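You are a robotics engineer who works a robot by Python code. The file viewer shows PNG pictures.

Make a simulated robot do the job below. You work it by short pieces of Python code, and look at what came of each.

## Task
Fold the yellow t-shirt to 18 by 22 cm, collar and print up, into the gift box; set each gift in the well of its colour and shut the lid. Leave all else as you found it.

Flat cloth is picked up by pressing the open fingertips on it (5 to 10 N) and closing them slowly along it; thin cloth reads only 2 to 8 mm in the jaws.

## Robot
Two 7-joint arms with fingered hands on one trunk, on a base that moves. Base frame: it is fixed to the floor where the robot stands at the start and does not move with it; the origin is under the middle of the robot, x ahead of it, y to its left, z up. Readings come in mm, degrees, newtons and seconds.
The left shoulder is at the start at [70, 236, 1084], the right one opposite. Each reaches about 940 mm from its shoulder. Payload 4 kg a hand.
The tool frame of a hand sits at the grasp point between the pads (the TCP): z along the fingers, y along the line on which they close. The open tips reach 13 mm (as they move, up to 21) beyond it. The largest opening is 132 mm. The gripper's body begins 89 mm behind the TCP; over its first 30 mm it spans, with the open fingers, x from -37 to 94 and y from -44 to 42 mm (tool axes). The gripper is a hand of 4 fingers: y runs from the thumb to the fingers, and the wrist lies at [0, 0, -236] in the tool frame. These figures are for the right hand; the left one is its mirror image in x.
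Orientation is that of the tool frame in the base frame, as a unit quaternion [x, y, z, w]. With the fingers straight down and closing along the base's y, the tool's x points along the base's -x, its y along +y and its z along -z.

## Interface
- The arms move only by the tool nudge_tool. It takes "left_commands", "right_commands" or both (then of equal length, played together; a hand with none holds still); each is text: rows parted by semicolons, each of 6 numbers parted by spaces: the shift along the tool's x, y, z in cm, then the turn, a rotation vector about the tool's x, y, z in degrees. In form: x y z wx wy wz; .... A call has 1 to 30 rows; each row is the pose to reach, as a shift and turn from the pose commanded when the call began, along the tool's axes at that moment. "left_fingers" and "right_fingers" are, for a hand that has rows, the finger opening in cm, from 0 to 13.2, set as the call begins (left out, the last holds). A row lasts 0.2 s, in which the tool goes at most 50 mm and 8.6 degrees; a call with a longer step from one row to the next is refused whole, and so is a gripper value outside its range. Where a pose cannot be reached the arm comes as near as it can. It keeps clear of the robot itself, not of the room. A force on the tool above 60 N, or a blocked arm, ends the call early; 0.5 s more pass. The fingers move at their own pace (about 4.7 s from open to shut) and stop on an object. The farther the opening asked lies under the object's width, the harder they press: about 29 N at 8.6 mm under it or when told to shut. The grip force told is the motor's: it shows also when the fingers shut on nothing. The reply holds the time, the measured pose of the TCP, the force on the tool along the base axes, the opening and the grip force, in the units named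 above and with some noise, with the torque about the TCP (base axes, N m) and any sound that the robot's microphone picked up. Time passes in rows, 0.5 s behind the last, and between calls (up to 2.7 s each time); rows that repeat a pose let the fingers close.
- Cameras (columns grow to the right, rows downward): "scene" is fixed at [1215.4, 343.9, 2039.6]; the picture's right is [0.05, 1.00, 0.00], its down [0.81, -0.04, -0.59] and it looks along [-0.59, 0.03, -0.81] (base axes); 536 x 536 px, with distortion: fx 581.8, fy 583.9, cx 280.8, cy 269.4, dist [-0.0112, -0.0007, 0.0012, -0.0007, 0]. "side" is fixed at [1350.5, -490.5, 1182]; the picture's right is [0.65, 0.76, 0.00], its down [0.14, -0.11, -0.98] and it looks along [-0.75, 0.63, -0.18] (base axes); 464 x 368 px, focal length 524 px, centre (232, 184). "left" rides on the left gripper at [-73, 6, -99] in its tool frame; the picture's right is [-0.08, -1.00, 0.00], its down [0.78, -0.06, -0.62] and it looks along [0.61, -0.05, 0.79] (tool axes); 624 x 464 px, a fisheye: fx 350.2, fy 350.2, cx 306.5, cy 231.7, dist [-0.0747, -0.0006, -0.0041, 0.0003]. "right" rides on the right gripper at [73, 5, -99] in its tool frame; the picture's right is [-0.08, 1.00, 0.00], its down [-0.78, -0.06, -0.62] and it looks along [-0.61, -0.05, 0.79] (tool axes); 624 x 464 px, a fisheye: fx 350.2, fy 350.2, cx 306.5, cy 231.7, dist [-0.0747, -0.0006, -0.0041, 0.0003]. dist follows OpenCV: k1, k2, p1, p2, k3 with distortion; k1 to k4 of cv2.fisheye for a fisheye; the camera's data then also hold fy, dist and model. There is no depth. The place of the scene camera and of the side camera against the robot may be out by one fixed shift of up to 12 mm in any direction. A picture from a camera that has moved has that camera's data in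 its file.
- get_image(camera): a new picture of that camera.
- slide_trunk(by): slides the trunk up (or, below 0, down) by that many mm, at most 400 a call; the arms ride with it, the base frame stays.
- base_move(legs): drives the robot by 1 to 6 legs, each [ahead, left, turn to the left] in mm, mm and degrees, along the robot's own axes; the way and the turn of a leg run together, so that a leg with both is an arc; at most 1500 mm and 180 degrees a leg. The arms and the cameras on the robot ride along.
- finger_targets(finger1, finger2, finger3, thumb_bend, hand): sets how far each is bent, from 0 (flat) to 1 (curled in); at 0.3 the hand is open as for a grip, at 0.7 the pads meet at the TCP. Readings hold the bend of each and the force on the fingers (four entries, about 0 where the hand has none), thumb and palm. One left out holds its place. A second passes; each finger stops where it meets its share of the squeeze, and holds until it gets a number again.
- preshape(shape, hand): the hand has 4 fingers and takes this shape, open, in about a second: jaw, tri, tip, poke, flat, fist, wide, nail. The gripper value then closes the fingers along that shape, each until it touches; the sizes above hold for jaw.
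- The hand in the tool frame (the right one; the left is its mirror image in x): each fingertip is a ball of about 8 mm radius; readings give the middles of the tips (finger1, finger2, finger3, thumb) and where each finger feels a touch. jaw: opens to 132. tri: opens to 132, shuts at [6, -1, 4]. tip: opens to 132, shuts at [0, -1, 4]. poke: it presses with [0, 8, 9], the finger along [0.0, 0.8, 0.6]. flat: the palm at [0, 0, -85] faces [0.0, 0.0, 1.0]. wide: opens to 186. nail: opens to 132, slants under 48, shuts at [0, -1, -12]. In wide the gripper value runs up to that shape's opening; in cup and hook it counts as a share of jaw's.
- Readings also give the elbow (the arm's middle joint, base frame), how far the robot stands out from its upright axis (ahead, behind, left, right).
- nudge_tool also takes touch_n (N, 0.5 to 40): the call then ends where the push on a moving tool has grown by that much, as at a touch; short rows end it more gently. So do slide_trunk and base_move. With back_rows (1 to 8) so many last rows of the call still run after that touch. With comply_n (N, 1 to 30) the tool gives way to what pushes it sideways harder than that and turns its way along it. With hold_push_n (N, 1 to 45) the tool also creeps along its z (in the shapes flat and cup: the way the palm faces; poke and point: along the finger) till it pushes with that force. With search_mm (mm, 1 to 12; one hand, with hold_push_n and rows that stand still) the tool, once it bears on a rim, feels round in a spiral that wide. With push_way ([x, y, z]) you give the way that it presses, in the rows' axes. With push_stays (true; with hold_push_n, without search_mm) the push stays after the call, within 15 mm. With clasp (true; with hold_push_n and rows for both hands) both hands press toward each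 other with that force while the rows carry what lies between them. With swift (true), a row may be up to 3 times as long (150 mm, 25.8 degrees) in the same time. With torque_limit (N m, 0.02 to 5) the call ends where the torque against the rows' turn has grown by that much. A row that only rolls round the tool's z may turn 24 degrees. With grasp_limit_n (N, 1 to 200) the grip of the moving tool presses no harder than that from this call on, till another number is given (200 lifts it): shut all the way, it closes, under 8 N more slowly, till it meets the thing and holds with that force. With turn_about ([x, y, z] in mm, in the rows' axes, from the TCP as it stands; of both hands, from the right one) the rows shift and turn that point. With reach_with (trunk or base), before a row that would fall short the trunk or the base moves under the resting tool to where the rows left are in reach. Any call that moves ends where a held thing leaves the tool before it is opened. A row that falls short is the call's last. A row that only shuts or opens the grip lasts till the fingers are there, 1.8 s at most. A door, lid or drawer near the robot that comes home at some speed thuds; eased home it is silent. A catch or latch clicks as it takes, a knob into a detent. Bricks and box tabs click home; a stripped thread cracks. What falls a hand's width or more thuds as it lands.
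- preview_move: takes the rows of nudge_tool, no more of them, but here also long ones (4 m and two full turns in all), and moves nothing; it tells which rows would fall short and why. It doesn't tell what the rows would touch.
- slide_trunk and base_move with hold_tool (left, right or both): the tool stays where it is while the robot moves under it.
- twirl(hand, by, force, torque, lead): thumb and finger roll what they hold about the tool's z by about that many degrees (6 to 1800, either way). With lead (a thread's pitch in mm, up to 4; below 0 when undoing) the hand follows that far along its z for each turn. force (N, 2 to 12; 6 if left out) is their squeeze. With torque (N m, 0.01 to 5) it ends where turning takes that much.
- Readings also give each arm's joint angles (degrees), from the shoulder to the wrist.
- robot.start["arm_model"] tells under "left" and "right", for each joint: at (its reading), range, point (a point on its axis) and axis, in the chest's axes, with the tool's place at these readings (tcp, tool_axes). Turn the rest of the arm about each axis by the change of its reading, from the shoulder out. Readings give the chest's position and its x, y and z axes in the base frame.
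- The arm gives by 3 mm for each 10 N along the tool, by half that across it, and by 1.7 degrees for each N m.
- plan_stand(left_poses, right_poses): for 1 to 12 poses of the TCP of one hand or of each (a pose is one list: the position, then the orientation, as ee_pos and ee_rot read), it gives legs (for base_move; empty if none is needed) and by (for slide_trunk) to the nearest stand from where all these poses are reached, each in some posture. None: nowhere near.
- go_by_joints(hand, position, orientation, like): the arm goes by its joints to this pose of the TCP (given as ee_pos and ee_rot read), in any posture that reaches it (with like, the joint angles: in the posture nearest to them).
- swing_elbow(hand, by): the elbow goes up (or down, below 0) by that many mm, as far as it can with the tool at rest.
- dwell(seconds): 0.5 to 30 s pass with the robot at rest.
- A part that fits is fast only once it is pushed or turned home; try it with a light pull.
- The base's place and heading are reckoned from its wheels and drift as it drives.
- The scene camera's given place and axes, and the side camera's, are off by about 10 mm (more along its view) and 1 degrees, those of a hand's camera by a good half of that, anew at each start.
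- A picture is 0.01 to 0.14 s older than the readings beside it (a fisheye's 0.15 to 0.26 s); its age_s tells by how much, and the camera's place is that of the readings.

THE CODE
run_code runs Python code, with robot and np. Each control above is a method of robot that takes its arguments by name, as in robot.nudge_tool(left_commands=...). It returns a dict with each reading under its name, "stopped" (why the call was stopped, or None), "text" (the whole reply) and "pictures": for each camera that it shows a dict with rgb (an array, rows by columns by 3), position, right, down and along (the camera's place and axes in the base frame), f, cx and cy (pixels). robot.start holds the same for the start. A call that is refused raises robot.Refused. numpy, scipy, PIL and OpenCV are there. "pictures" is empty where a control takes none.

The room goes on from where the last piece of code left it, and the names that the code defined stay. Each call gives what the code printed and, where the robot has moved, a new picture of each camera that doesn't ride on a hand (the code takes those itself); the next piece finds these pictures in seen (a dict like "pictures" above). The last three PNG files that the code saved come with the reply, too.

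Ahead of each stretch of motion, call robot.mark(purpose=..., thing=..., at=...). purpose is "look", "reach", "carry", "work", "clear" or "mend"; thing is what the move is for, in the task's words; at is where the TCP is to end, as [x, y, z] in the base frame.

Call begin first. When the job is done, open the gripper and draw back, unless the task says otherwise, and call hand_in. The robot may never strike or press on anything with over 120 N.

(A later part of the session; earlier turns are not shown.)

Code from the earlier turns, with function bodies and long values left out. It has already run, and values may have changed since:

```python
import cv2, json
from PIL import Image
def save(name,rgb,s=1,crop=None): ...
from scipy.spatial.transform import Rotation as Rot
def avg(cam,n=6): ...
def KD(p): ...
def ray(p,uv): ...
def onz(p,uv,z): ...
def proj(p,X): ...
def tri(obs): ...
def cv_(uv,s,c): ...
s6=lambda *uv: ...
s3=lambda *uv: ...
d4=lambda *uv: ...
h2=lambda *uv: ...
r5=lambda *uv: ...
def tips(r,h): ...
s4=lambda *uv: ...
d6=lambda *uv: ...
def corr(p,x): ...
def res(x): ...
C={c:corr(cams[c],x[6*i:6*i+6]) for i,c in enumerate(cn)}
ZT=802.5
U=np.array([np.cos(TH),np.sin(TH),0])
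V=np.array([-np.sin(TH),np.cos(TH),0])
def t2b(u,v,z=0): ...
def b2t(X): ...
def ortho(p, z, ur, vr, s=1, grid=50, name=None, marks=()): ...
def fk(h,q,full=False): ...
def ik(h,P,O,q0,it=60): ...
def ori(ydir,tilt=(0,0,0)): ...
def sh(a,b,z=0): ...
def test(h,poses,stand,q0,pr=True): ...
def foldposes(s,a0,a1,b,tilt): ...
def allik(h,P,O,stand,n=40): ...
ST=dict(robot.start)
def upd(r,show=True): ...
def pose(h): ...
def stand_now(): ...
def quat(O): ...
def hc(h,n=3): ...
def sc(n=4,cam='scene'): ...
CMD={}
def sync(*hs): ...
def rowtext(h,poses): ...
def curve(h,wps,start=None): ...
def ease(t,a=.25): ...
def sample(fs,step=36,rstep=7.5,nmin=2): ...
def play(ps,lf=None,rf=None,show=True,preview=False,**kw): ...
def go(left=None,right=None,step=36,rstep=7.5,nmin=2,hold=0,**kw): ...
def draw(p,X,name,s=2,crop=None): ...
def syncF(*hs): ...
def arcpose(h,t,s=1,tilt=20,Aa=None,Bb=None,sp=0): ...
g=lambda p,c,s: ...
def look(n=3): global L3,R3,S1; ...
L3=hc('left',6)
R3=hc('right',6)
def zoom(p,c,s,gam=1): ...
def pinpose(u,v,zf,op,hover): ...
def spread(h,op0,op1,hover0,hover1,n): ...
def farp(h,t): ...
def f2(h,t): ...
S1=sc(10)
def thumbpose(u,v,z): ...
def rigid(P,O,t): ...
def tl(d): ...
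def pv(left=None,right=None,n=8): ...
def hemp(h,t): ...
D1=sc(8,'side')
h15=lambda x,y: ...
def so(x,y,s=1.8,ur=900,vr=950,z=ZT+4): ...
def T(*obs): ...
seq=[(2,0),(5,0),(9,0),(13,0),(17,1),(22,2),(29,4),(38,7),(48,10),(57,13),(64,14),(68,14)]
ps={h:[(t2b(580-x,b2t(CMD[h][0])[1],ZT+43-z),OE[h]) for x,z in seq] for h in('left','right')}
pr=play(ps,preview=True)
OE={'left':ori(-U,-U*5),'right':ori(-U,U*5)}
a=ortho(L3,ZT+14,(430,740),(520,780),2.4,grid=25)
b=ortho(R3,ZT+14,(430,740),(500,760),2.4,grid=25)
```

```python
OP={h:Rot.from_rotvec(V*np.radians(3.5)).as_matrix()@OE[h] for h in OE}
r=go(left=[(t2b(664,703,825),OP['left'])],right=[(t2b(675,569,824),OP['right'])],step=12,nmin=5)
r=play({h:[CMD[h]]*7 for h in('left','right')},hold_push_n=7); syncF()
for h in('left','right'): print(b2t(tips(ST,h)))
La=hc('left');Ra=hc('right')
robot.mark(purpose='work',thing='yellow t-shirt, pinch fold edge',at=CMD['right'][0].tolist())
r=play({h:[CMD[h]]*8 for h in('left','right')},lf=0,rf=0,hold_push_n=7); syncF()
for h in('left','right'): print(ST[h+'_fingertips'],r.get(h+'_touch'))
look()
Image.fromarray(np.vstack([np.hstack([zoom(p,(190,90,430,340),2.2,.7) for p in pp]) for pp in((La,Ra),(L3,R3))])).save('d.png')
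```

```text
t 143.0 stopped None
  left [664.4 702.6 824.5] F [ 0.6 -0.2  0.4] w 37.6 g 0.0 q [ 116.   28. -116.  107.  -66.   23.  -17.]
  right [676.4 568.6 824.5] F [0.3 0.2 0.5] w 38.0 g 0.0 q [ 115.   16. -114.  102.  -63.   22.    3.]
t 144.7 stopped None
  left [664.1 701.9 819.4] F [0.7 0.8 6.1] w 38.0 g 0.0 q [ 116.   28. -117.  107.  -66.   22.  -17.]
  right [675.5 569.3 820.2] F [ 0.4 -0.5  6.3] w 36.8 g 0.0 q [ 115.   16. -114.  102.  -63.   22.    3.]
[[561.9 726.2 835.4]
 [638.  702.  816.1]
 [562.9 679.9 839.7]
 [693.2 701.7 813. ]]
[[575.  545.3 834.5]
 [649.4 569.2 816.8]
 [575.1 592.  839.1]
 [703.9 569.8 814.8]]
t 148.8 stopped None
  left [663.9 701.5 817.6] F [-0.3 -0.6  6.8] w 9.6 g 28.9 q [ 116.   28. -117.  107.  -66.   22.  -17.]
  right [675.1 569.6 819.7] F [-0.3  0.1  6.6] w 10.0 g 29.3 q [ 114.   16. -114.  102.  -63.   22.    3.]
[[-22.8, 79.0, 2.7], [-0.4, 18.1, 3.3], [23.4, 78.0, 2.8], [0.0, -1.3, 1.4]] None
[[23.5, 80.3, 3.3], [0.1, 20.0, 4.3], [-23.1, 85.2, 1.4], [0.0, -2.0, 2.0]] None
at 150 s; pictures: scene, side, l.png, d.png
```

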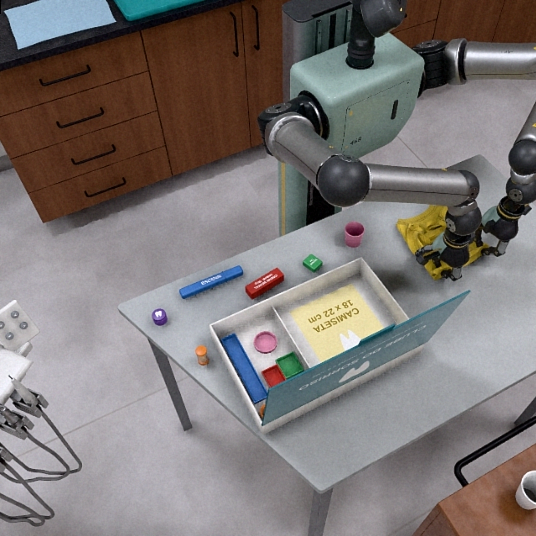

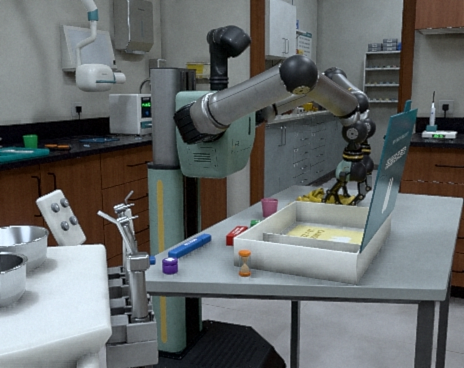

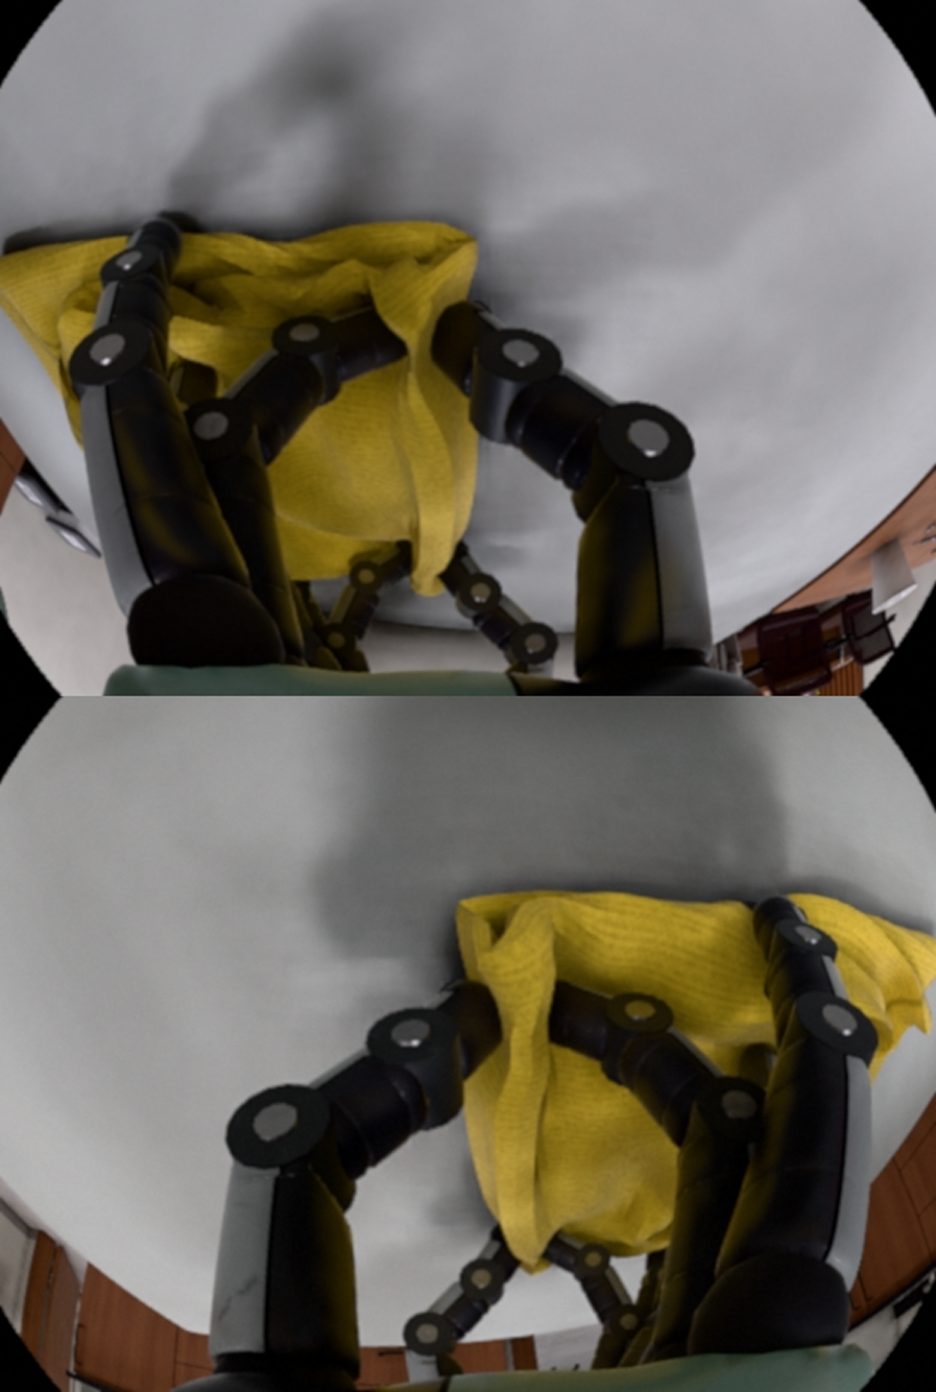

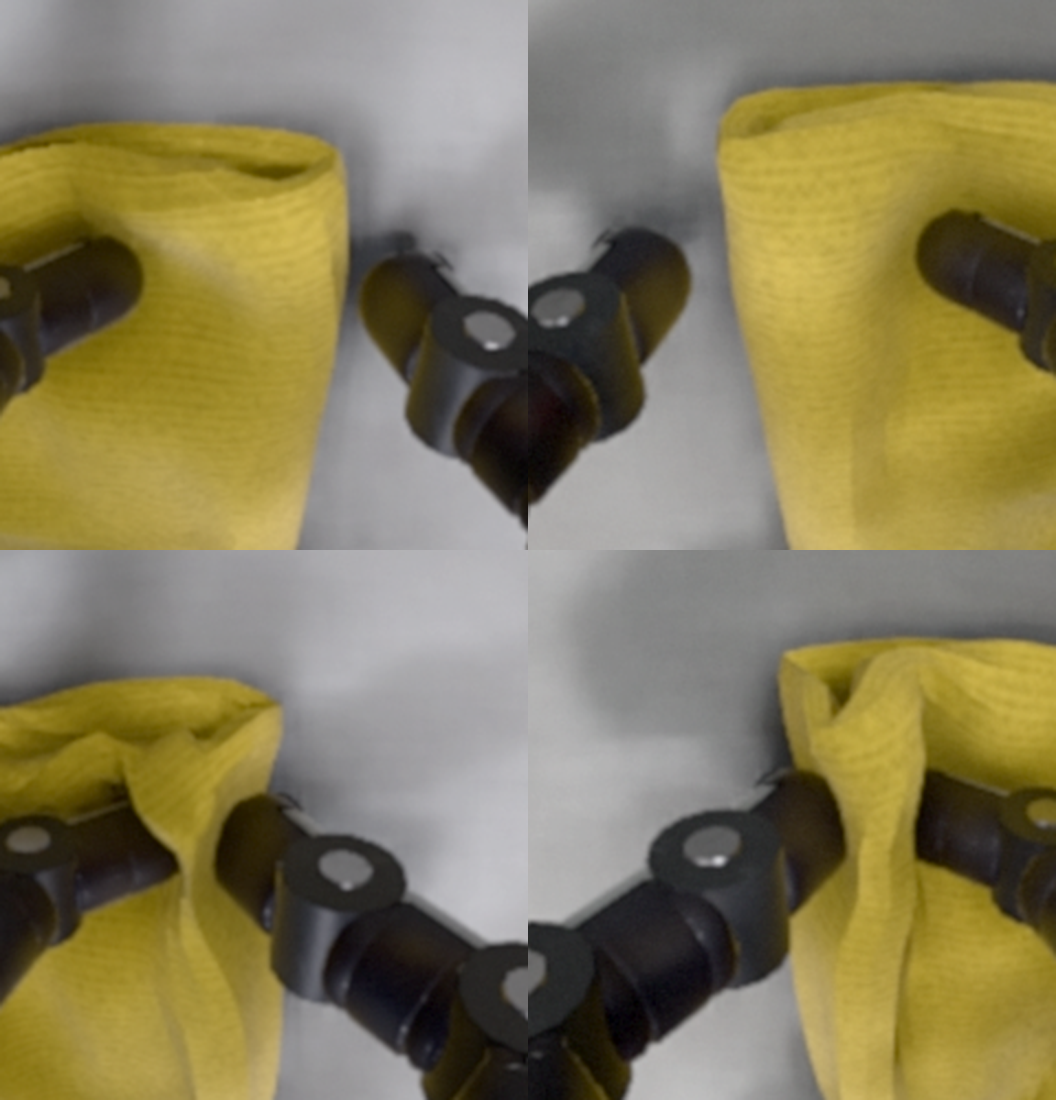

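```python
st=stand_now(); print(st)
for h,v in(('left',703),('right',569)):
    o,q=test(h,[(t2b(630,v,950),OE[h]),(t2b(620,v,1110),OE[h])],st,ST[h+'_joint angles'])
    for st2 in[(160,259,0,1084),(160,245,3,1084)]:
        v2=259+(67 if h=='left' else -67)
        test(h,[(t2b(620,v2,1110),OE[h]),(t2b(795,v2,1090),OE[h]),(t2b(790,v2,1020),OE[h]),(t2b(700,v2,930),OE[h]),(t2b(612,v2,848),OE[h])],st2,q)
print([b2t(onz(C['D'],uv,z)).round() for uv,z in(((290,366),250),((270,345),250),((240,325),250))])
```

```text
(np.float64(184.25427962876356), np.float64(542.7855565861028), 5.5, 1085.3)
   left [630. 703. 950.] [ 133.   33. -113.  115.  -71.   34.  -13.] 0.0 elbow [ 451.  963. 1288.]
   left [ 620.  703. 1110.] [ 155.   24. -121.  101.  -75.   59.  -26.] 0.0 elbow [ 373.  909. 1379.]
   left [ 620.  326. 1110.] [ 153.   17. -118.   96.  -73.   59.  -16.] 0.0 elbow [ 400.  568. 1380.]
   left [ 795.  326. 1090.] [ 137.   -7. -146.   51.  -72.   76.  -42.] 6.0 elbow [ 484.  432. 1319.]
   left [ 790.  326. 1020.] [ 137.    0. -142.   66.  -55.   64.  -23.] 0.1 elbow [ 488.  472. 1321.]
   left [700. 326. 930.] [ 141.   11. -138.   99.  -40.   44.   -2.] 0.0 elbow [ 468.  536. 1337.]
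   left [612. 326. 848.] [ 138.   15. -136.  119.  -37.   26.    9.] 0.0 elbow [ 478.  560. 1322.]
   left [ 620.  326. 1110.] [ 152.   16. -118.   94.  -73.   60.  -18.] 0.0 elbow [ 389.  556. 1381.]
   left [ 795.  326. 1090.] [ 137.   -8. -146.   50.  -67.   77.  -40.] 8.8 elbow [ 474.  425. 1318.]
   left [ 790.  326. 1020.] [ 136.   -3. -143.   64.  -52.   67.  -23.] 0.0 elbow [ 479.  457. 1317.]
   left [700. 326. 930.] [ 141.    8. -141.   98.  -35.   46.   -2.] 0.0 elbow [ 453.  518. 1342.]
   left [612. 326. 848.] [ 139.   12. -139.  118.  -32.   28.    8.] 0.0 elbow [ 459.  541. 1331.]
   right [630. 569. 950.] [ 129.   18. -106.  110.  -68.   33.   10.] 0.0 elbow [ 553.  259. 1295.]
   right [ 620.  569. 1110.] [ 150.   13. -110.   96.  -73.   58.   -1.] 0.0 elbow [ 462.  279. 1380.]
   right [ 620.  192. 1110.] [ 153.   16. -119.   95.  -72.   60.  -14.] 0.0 elbow [ 400.  -51. 1382.]
   right [ 795.  192. 1090.] [ 137.   -7. -146.   51.  -70.   76.  -40.] 6.6 elbow [ 482.   82. 1319.]
   right [ 790.  192. 1020.] [ 137.   -1. -142.   66.  -53.   65.  -22.] 0.1 elbow [ 487.   44. 1320.]
   right [700. 192. 930.] [ 141.    9. -139.   99.  -38.   45.   -0.] 0.0 elbow [ 467.  -17. 1339.]
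   right [612. 192. 848.] [ 139.   13. -137.  119.  -35.   27.   10.] 0.0 elbow [ 476.  -39. 1326.]
   right [ 620.  192. 1110.] [ 154.   18. -119.   97.  -72.   60.  -12.] 0.0 elbow [ 412.  -62. 1381.]
   right [ 795.  192. 1090.] [ 137.   -6. -146.   51.  -74.   75.  -42.] 3.9 elbow [ 493.   76. 1320.]
   right [ 790.  192. 1020.] [ 137.    2. -140.   68.  -58.   62.  -23.] 0.1 elbow [ 499.   30. 1321.]
   right [700. 192. 930.] [ 139.   13. -135.  100.  -45.   42.   -1.] 0.0 elbow [ 486.  -38. 1331.]
   right [612. 192. 848.] [ 136.   17. -133.  120.  -41.   25.   11.] 0.0 elbow [ 499.  -60. 1312.]
[array([498., 555., 250.]), array([383., 665., 250.]), array([216., 768., 250.])]
at 150 s; pictures: none, as the robot has not moved
```

```python
robot.mark(purpose='carry',thing='yellow t-shirt, into the gift box',at=t2b(612,192,850).tolist())
r=go(left=[(t2b(650,702,860),OE['left']),t2b(615,702,950),t2b(600,702,1030),t2b(610,702,1108)],right=[(t2b(658,569,860),OE['right']),t2b(617,569,950),t2b(600,569,1030),t2b(610,569,1108)],step=22)
look()
D1=sc(8,'side')
Image.fromarray(zoom(D1,(240,60,420,240),6)).save('d.png')
Image.fromarray(zoom(S1,(376,130,536,300),6)).save('s.png')
```

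```text
t 153.8 stopped None
  left [ 609.7  703.  1107.3] F [ 0.3 -0.1 -0.4] w 9.6 g 29.2 q [ 157.   24. -121.  103.  -73.   60.  -22.]
  right [ 610.2  570.  1106.8] F [ 0.6  0.3 -0.7] w 9.6 g 29.4 q [ 152.   14. -111.   98.  -70.   59.    2.]
at 155 s; pictures: scene, side, l.png, d.png, s.png
```

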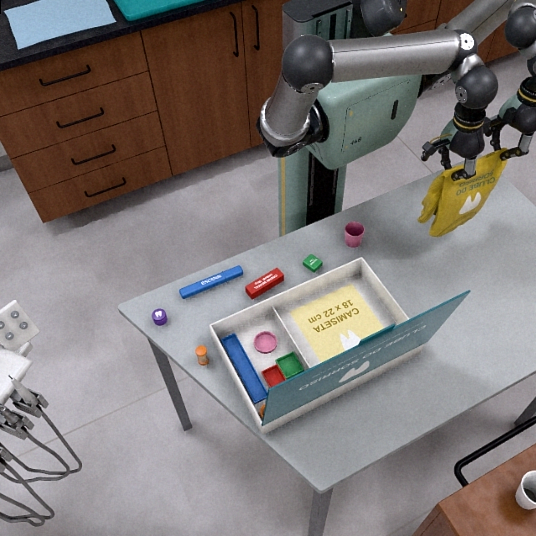

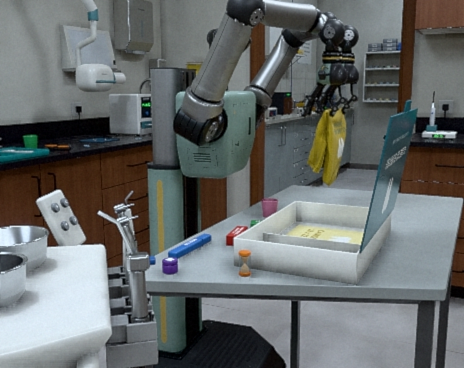

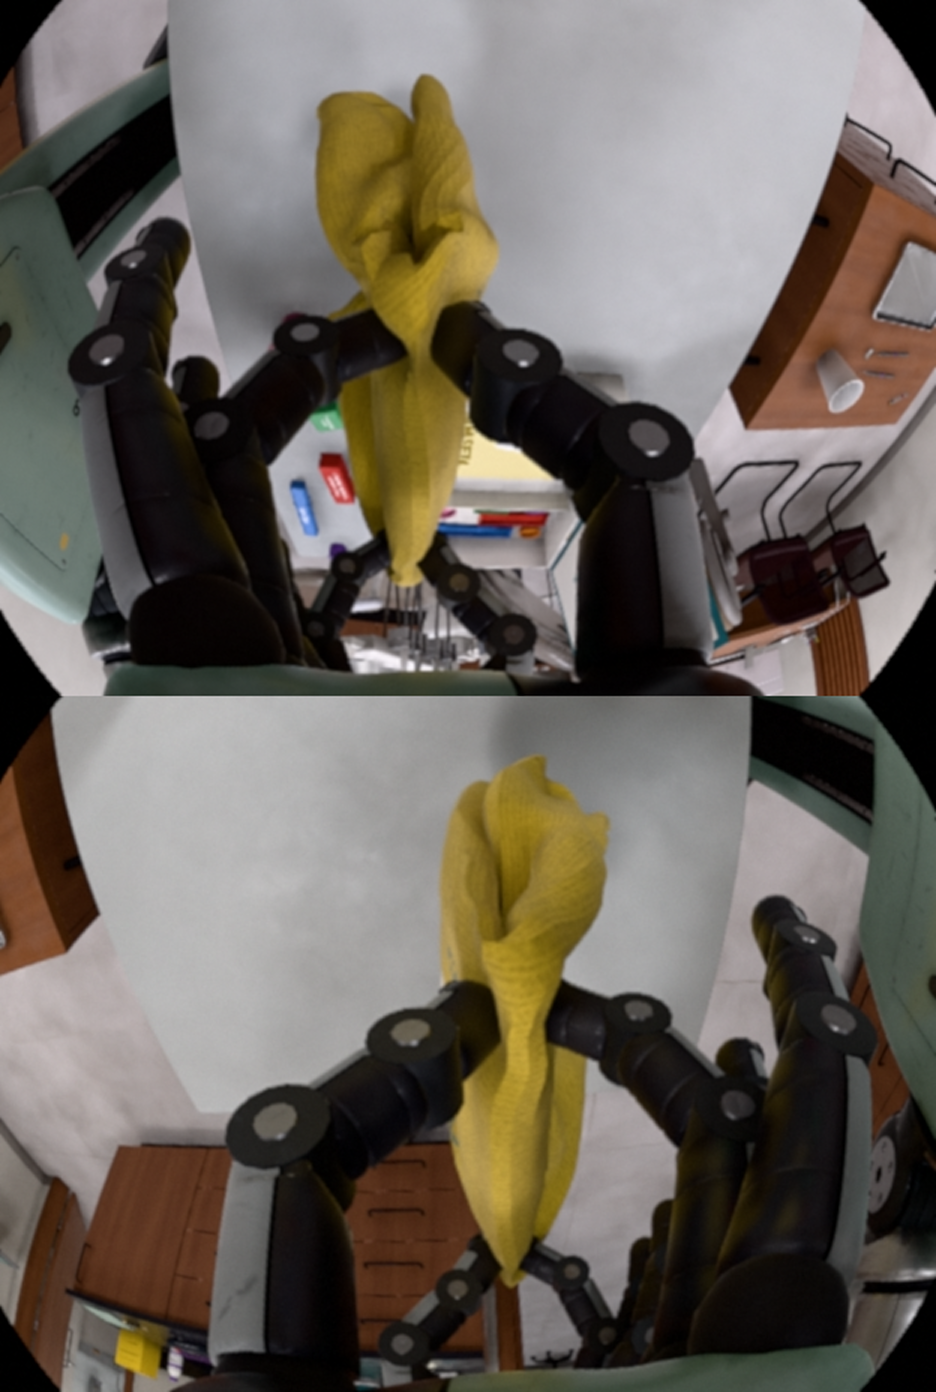

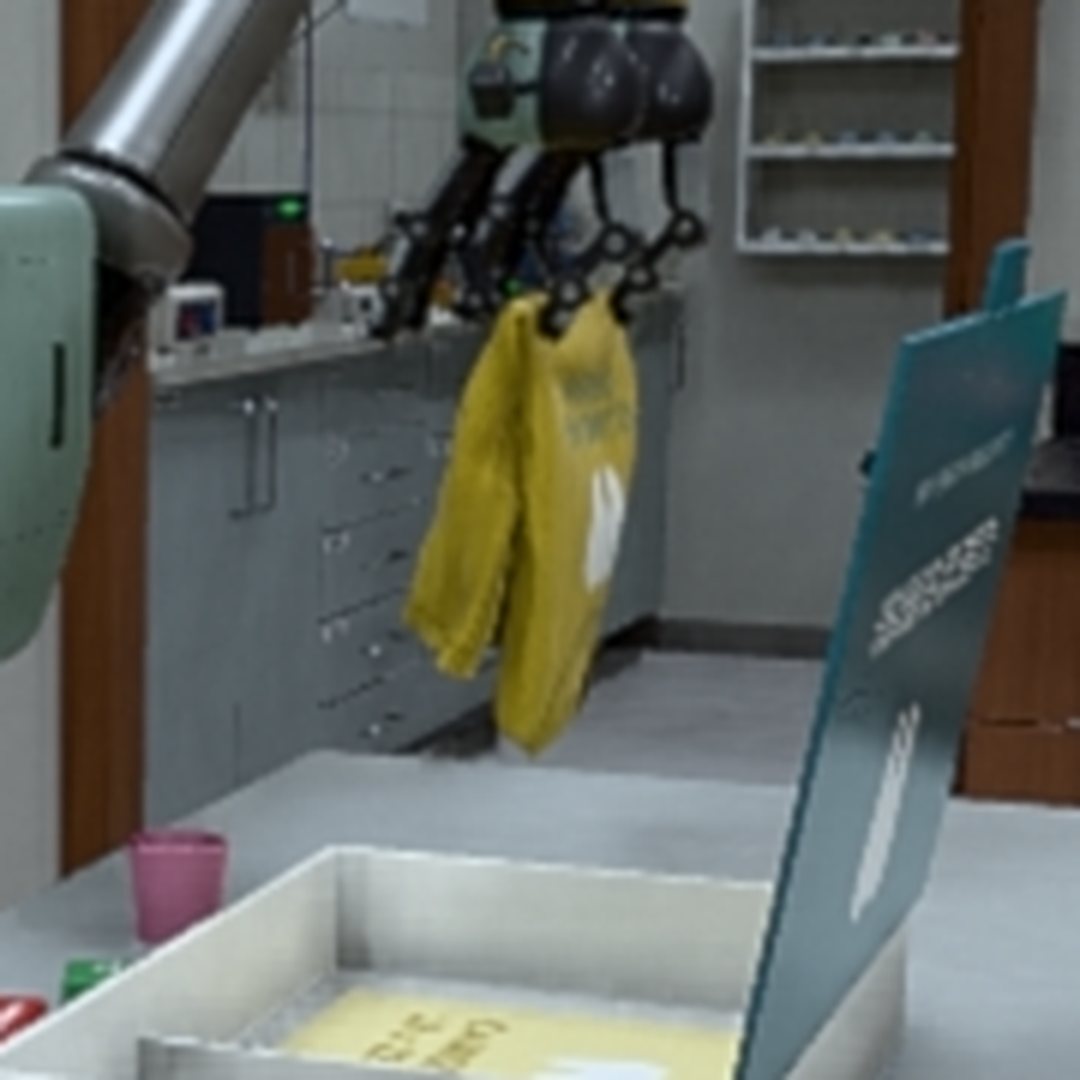

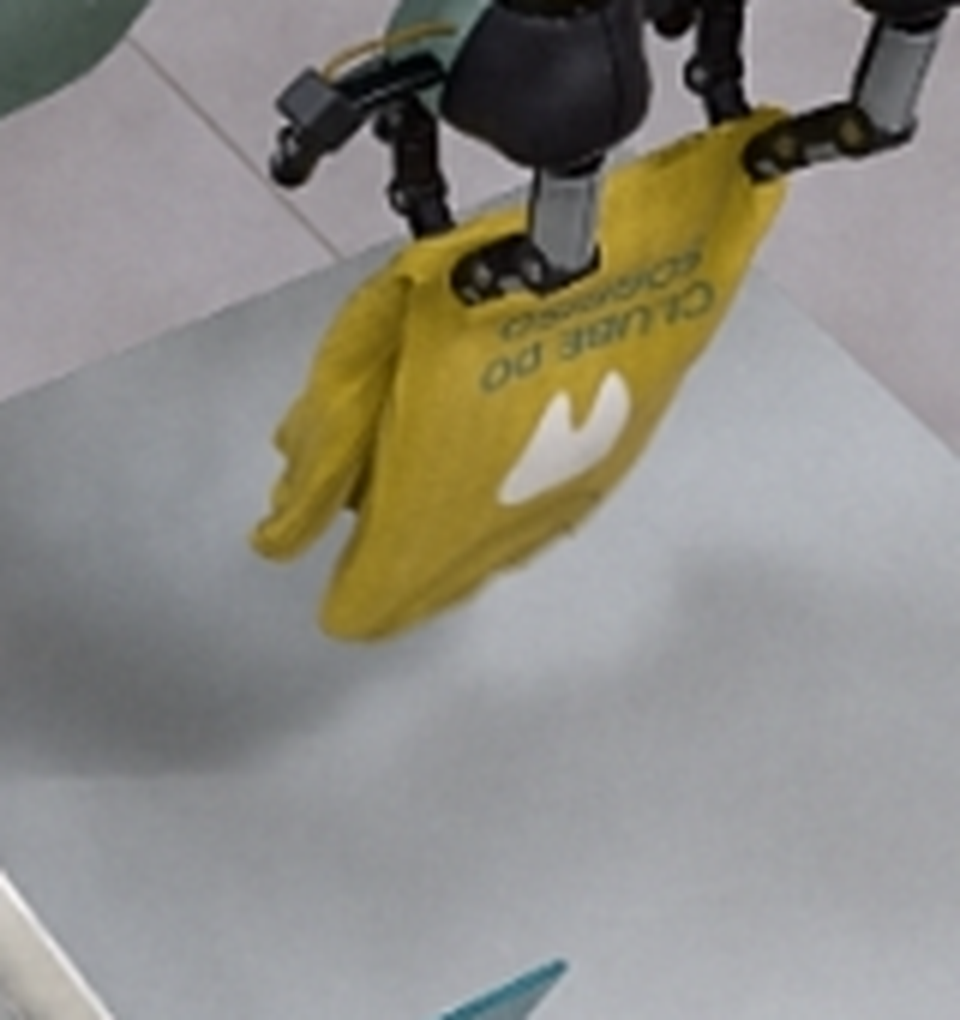

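```python
r=upd(robot.base_move(legs=[[-46,-350,0]])); sync(); print(stand_now())
look(4)
D1=sc(8,'side')
draw(S1,np.vstack([tips(ST,'left'),tips(ST,'right')]),'s.png',5,(250,120,470,380))
draw(D1,np.vstack([tips(ST,'left'),tips(ST,'right')]),'d.png',5,(220,60,430,290))
```

```text
t 157.9 stopped None
  left [ 596.7  353.8 1106.8] F [-0.   0.1 -0.3] w 9.6 g 28.9 q [ 157.   24. -121.  103.  -73.   60.  -22.]
  right [ 595.2  221.2 1106.8] F [ 0.8  0.2 -0.5] w 9.6 g 28.6 q [ 152.   14. -111.   99.  -70.   58.    2.]
(np.float64(168.45705212540298), np.float64(192.547141212793), 5.199999999999999, 1085.1)
at 159 s; pictures: scene, side, l.png, s.png, d.png
```

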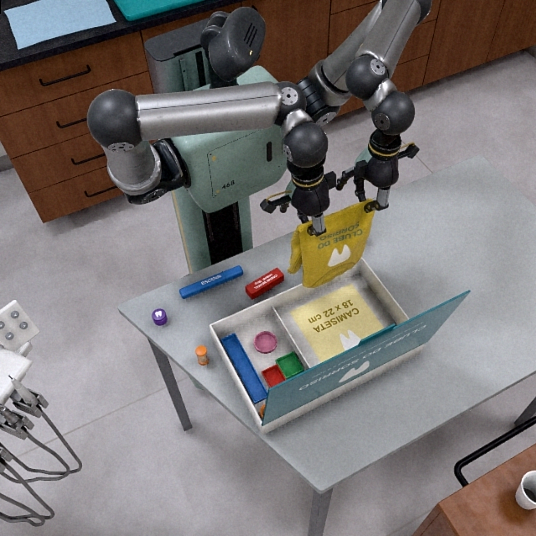

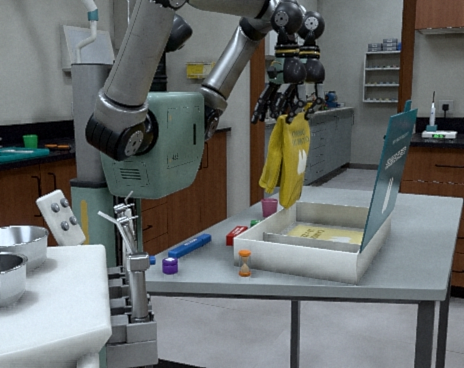

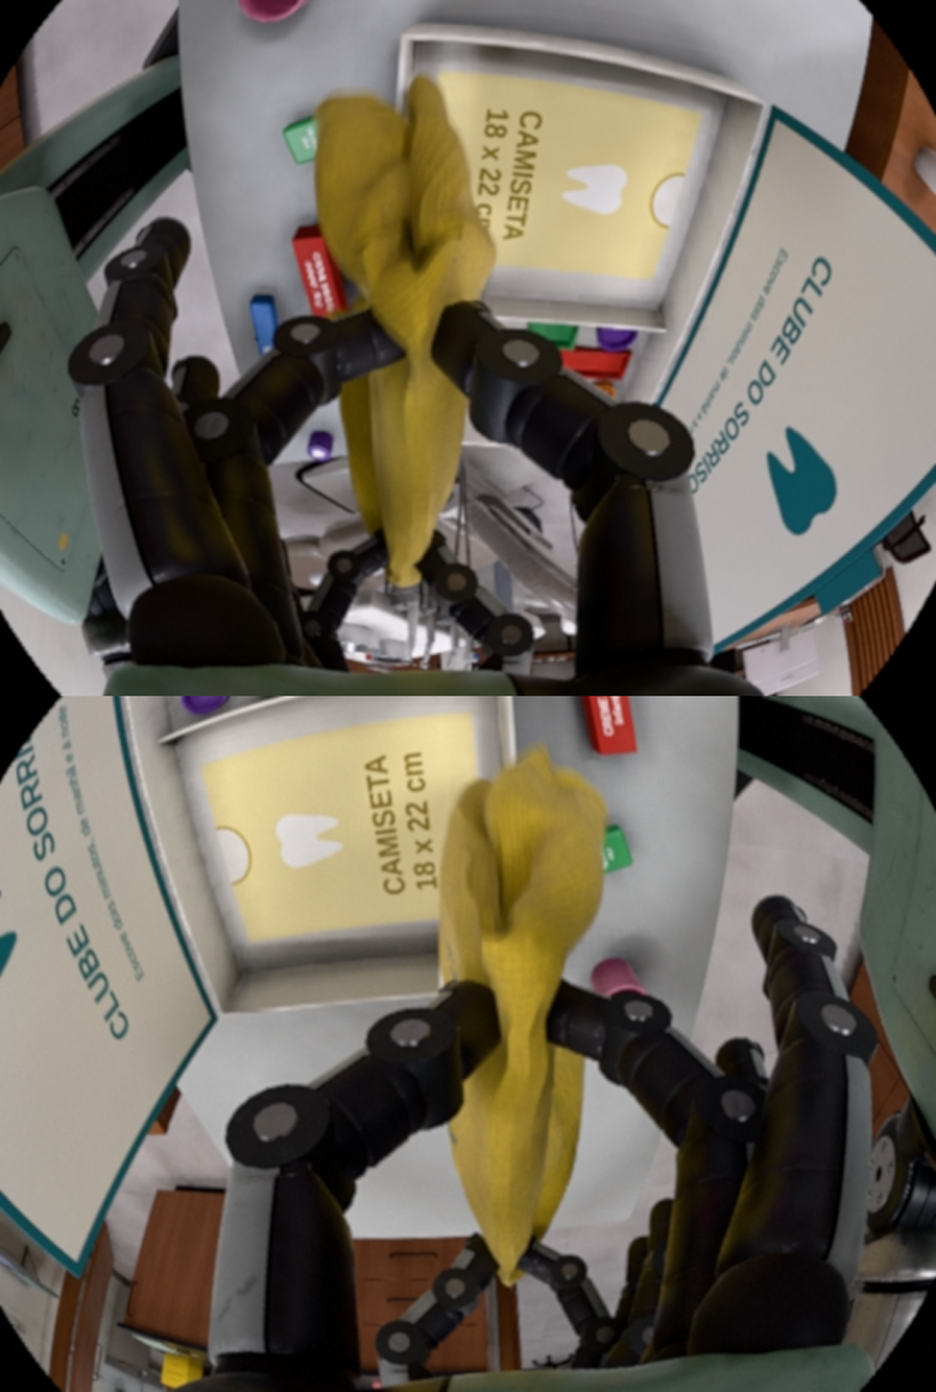

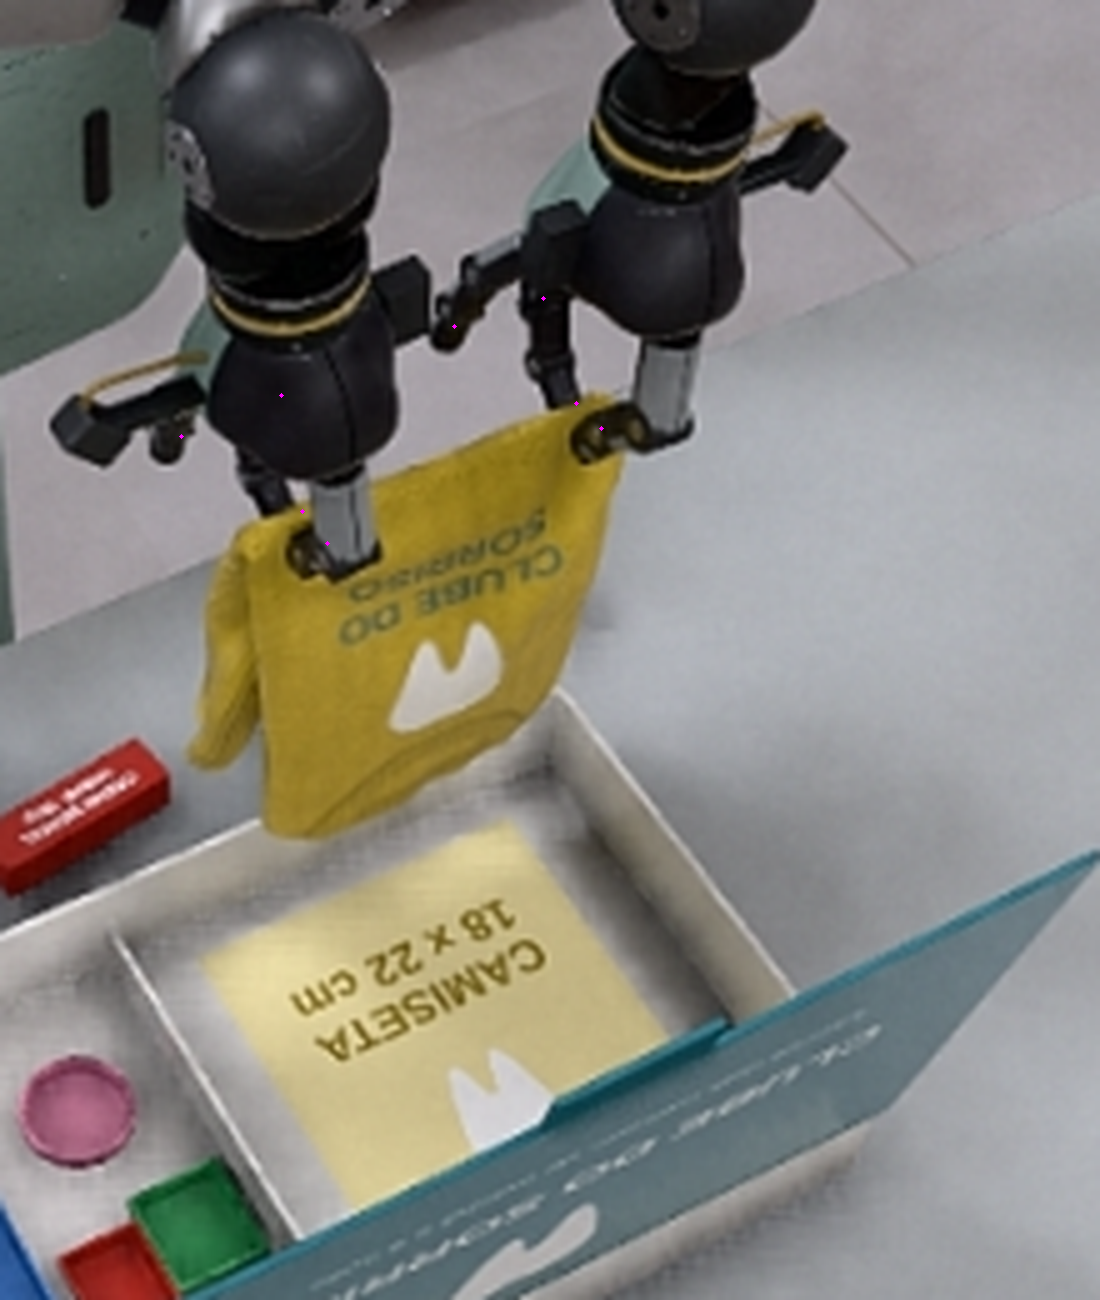

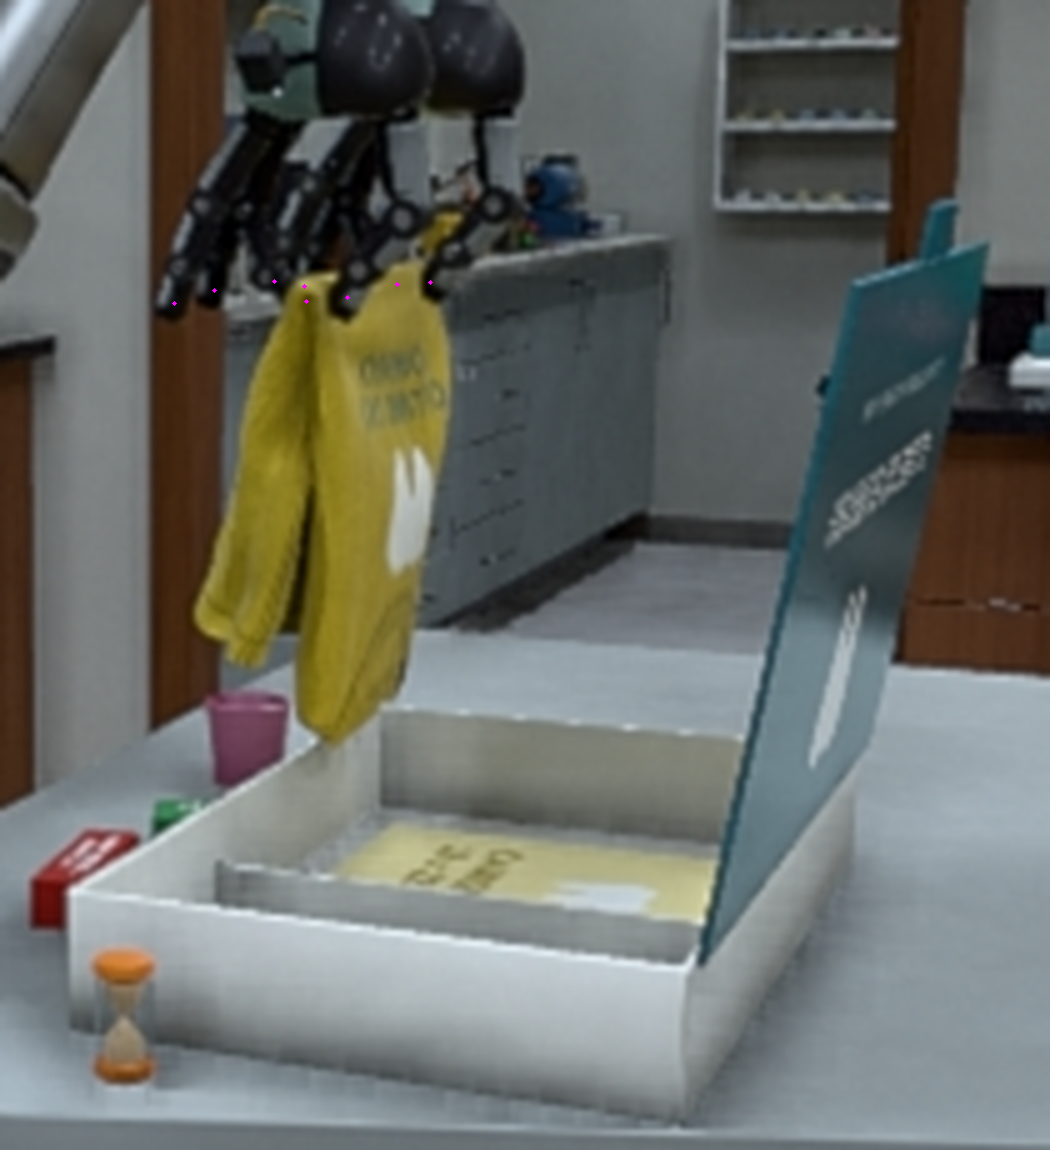

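```python
a=ortho(L3,ZT+3,(540,850),(100,420),2,grid=25);b=ortho(R3,ZT+3,(540,850),(100,420),2,grid=25)
Image.fromarray(np.hstack([a,b])).save('l0.png')
def ot(h,t): return Rot.from_rotvec(-V*np.radians(t)).as_matrix()@OE[h]
VB={'left':325,'right':192}
mv={h:[(t2b(670,VB[h]+8,1095),ot(h,28)),(t2b(735,VB[h],1045),ot(h,58))] for h in VB}
pr=go(**mv,preview=True)
if 'every row' in pr['text']:
    r=go(**mv,step=20,rstep=5)
    L3=hc('left');R3=hc('right');S1=sc();D1=sc(8,'side')
    Image.fromarray(cv2.resize(np.vstack([L3['rgb'],R3['rgb']]),None,fx=1.5,fy=1.5,interpolation=cv2.INTER_CUBIC)).save('l.png')
    draw(D1,[t2b(u,180,ZT+z) for u in(700,750,800) for z in(0,50,100,150,200)],'d.png',5,(220,60,430,290))
```

```text
every row is in reach
left fingertips at the last pose, as now bent (base frame): [[487.0, 609.0, 976.0], [523.0, 601.0, 1030.0], [503.0, 566.0, 978.0], [532.0, 605.0, 1046.0]]
right fingertips at the last pose, as now bent (base frame): [[560.0, 446.0, 974.0], [579.0, 480.0, 1027.0], [539.0, 487.0, 978.0], [588.0, 484.0, 1046.0]]
t 162.9 stopped None
  left [ 734.9  322.8 1045.5] F [-0.1 -0.4  0. ] w 9.6 g 28.9 q [ 145.   29. -119.  132.  -58.  -23.    3.]
  right [ 735.2  189.6 1045.2] F [1.3 1.1 2. ] w 8.4 g 29.3 q [ 148.   14. -117.  129.  -68.  -18.   24.]
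at 163 s; pictures: scene, side, l0.png, l.png, d.png
```

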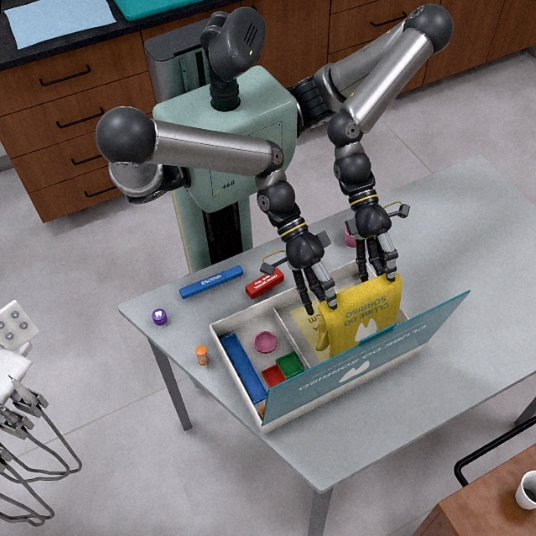

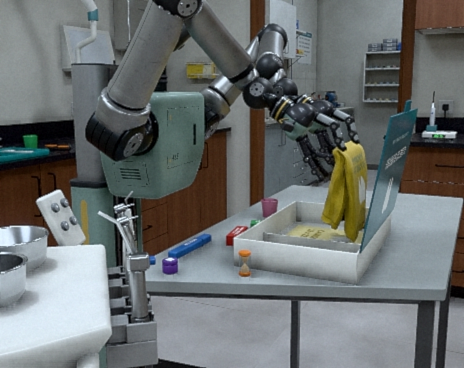

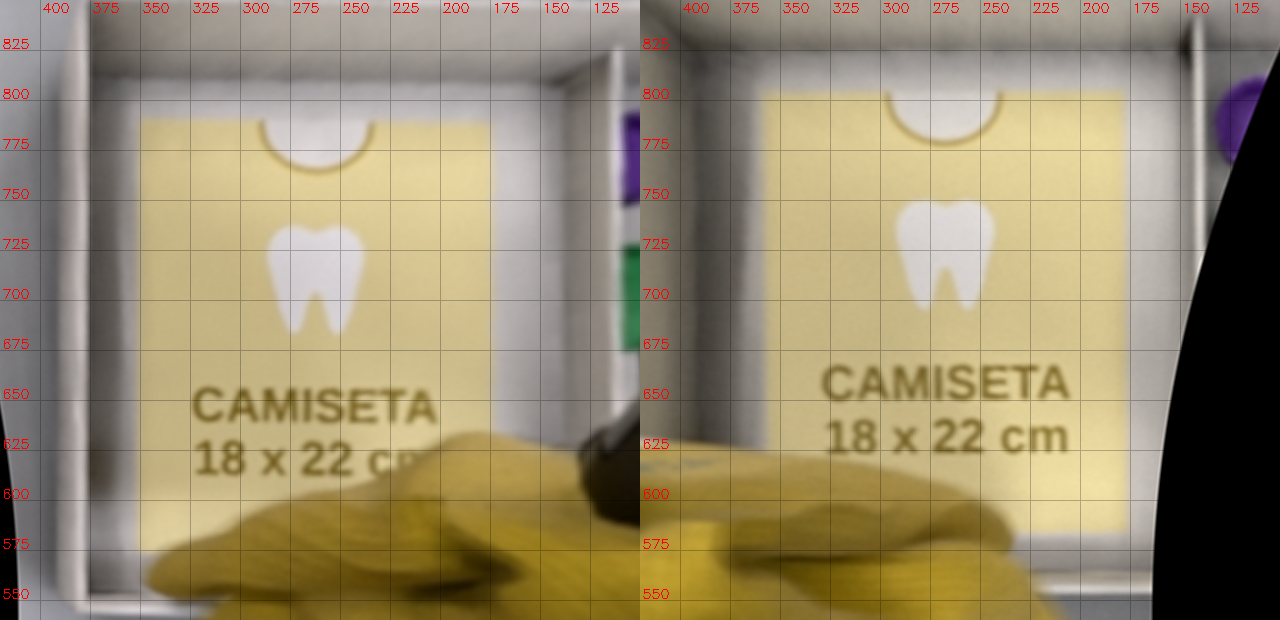

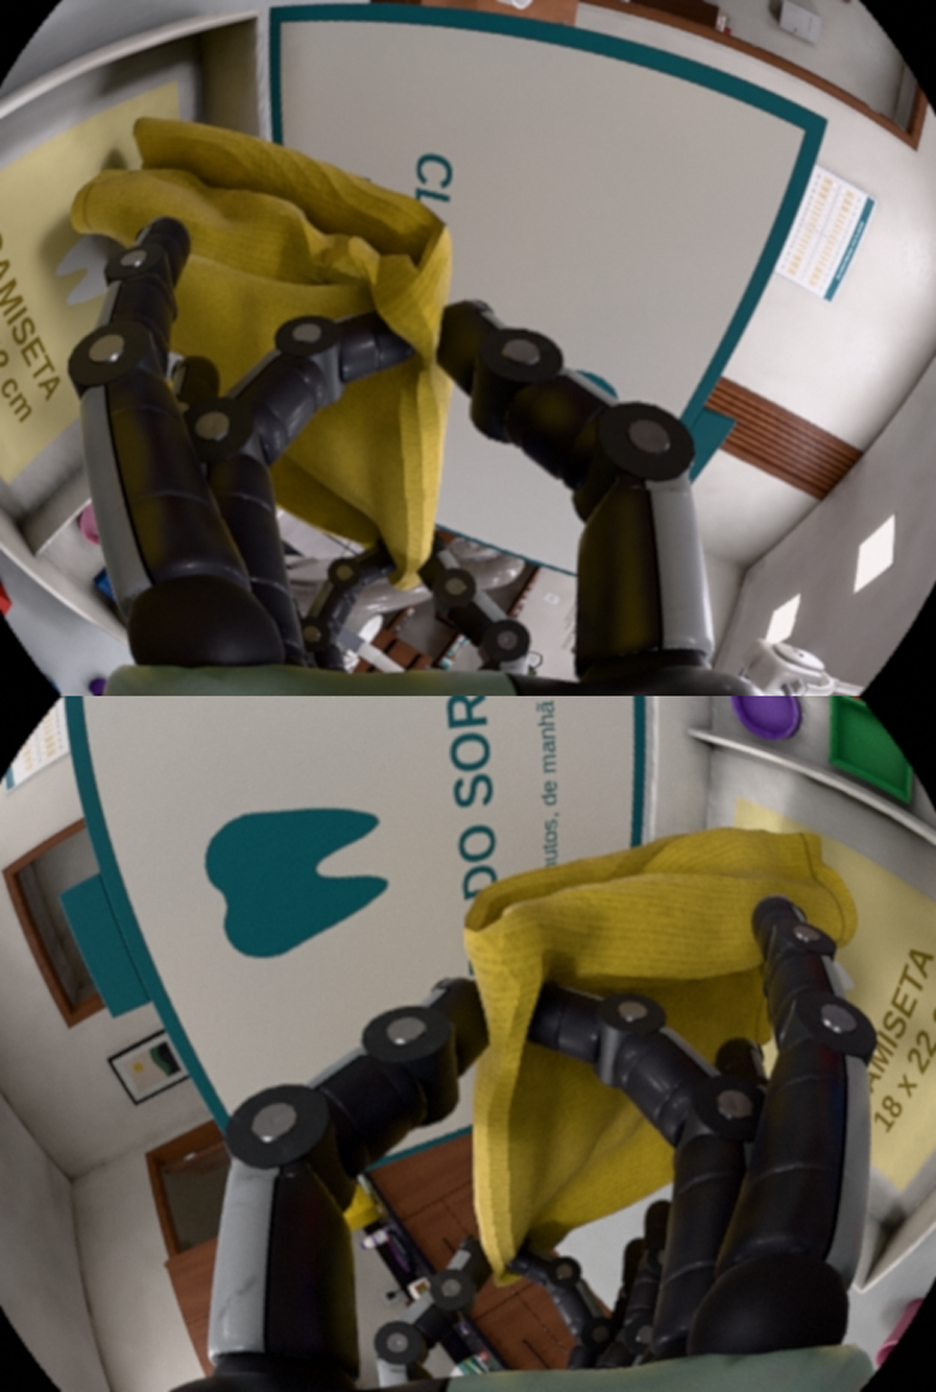

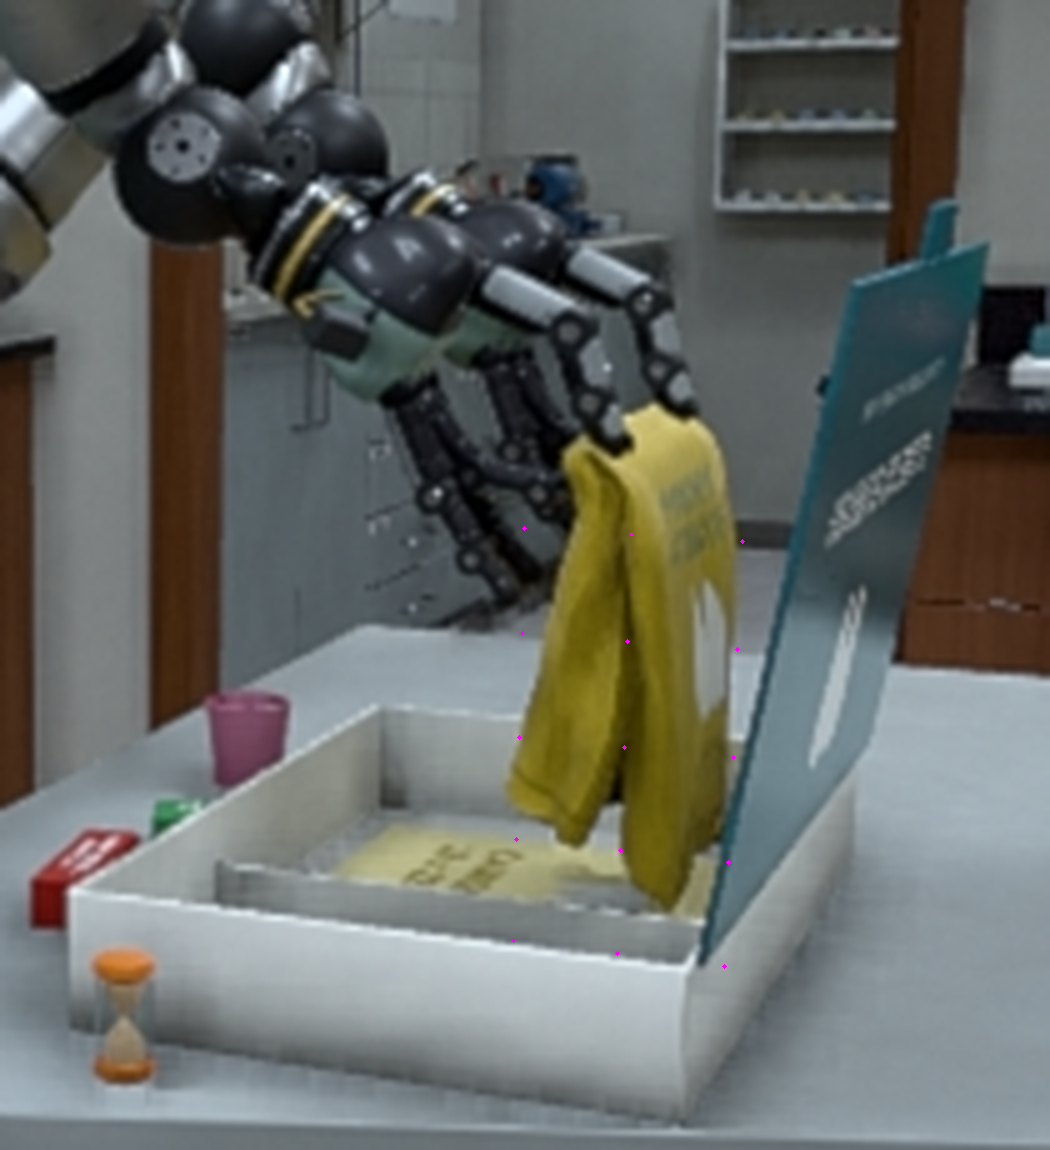

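```python
look()
D1=sc(4,'side')
from PIL import Image
Image.fromarray(np.clip(D1['rgb'],0,255).astype(np.uint8)).resize((1160,920),Image.LANCZOS).save('d.png')
Image.fromarray(np.clip(S1['rgb'],0,255).astype(np.uint8)).resize((1072,1072),Image.LANCZOS).save('s.png')
print(pose('left'),pose('right'))
```

```text
(array([ 529.6,  603.1, 1045.5]), array([[ 0.4, -0.5,  0.8],
       [-0.9, -0.2,  0.3],
       [ 0. , -0.8, -0.5]])) (array([ 586.2,  482.5, 1045.2]), array([[ 0.5, -0.5,  0.7],
       [-0.9, -0.2,  0.4],
       [-0. , -0.8, -0.5]]))
at 163 s; pictures: l.png, d.png, s.png
```

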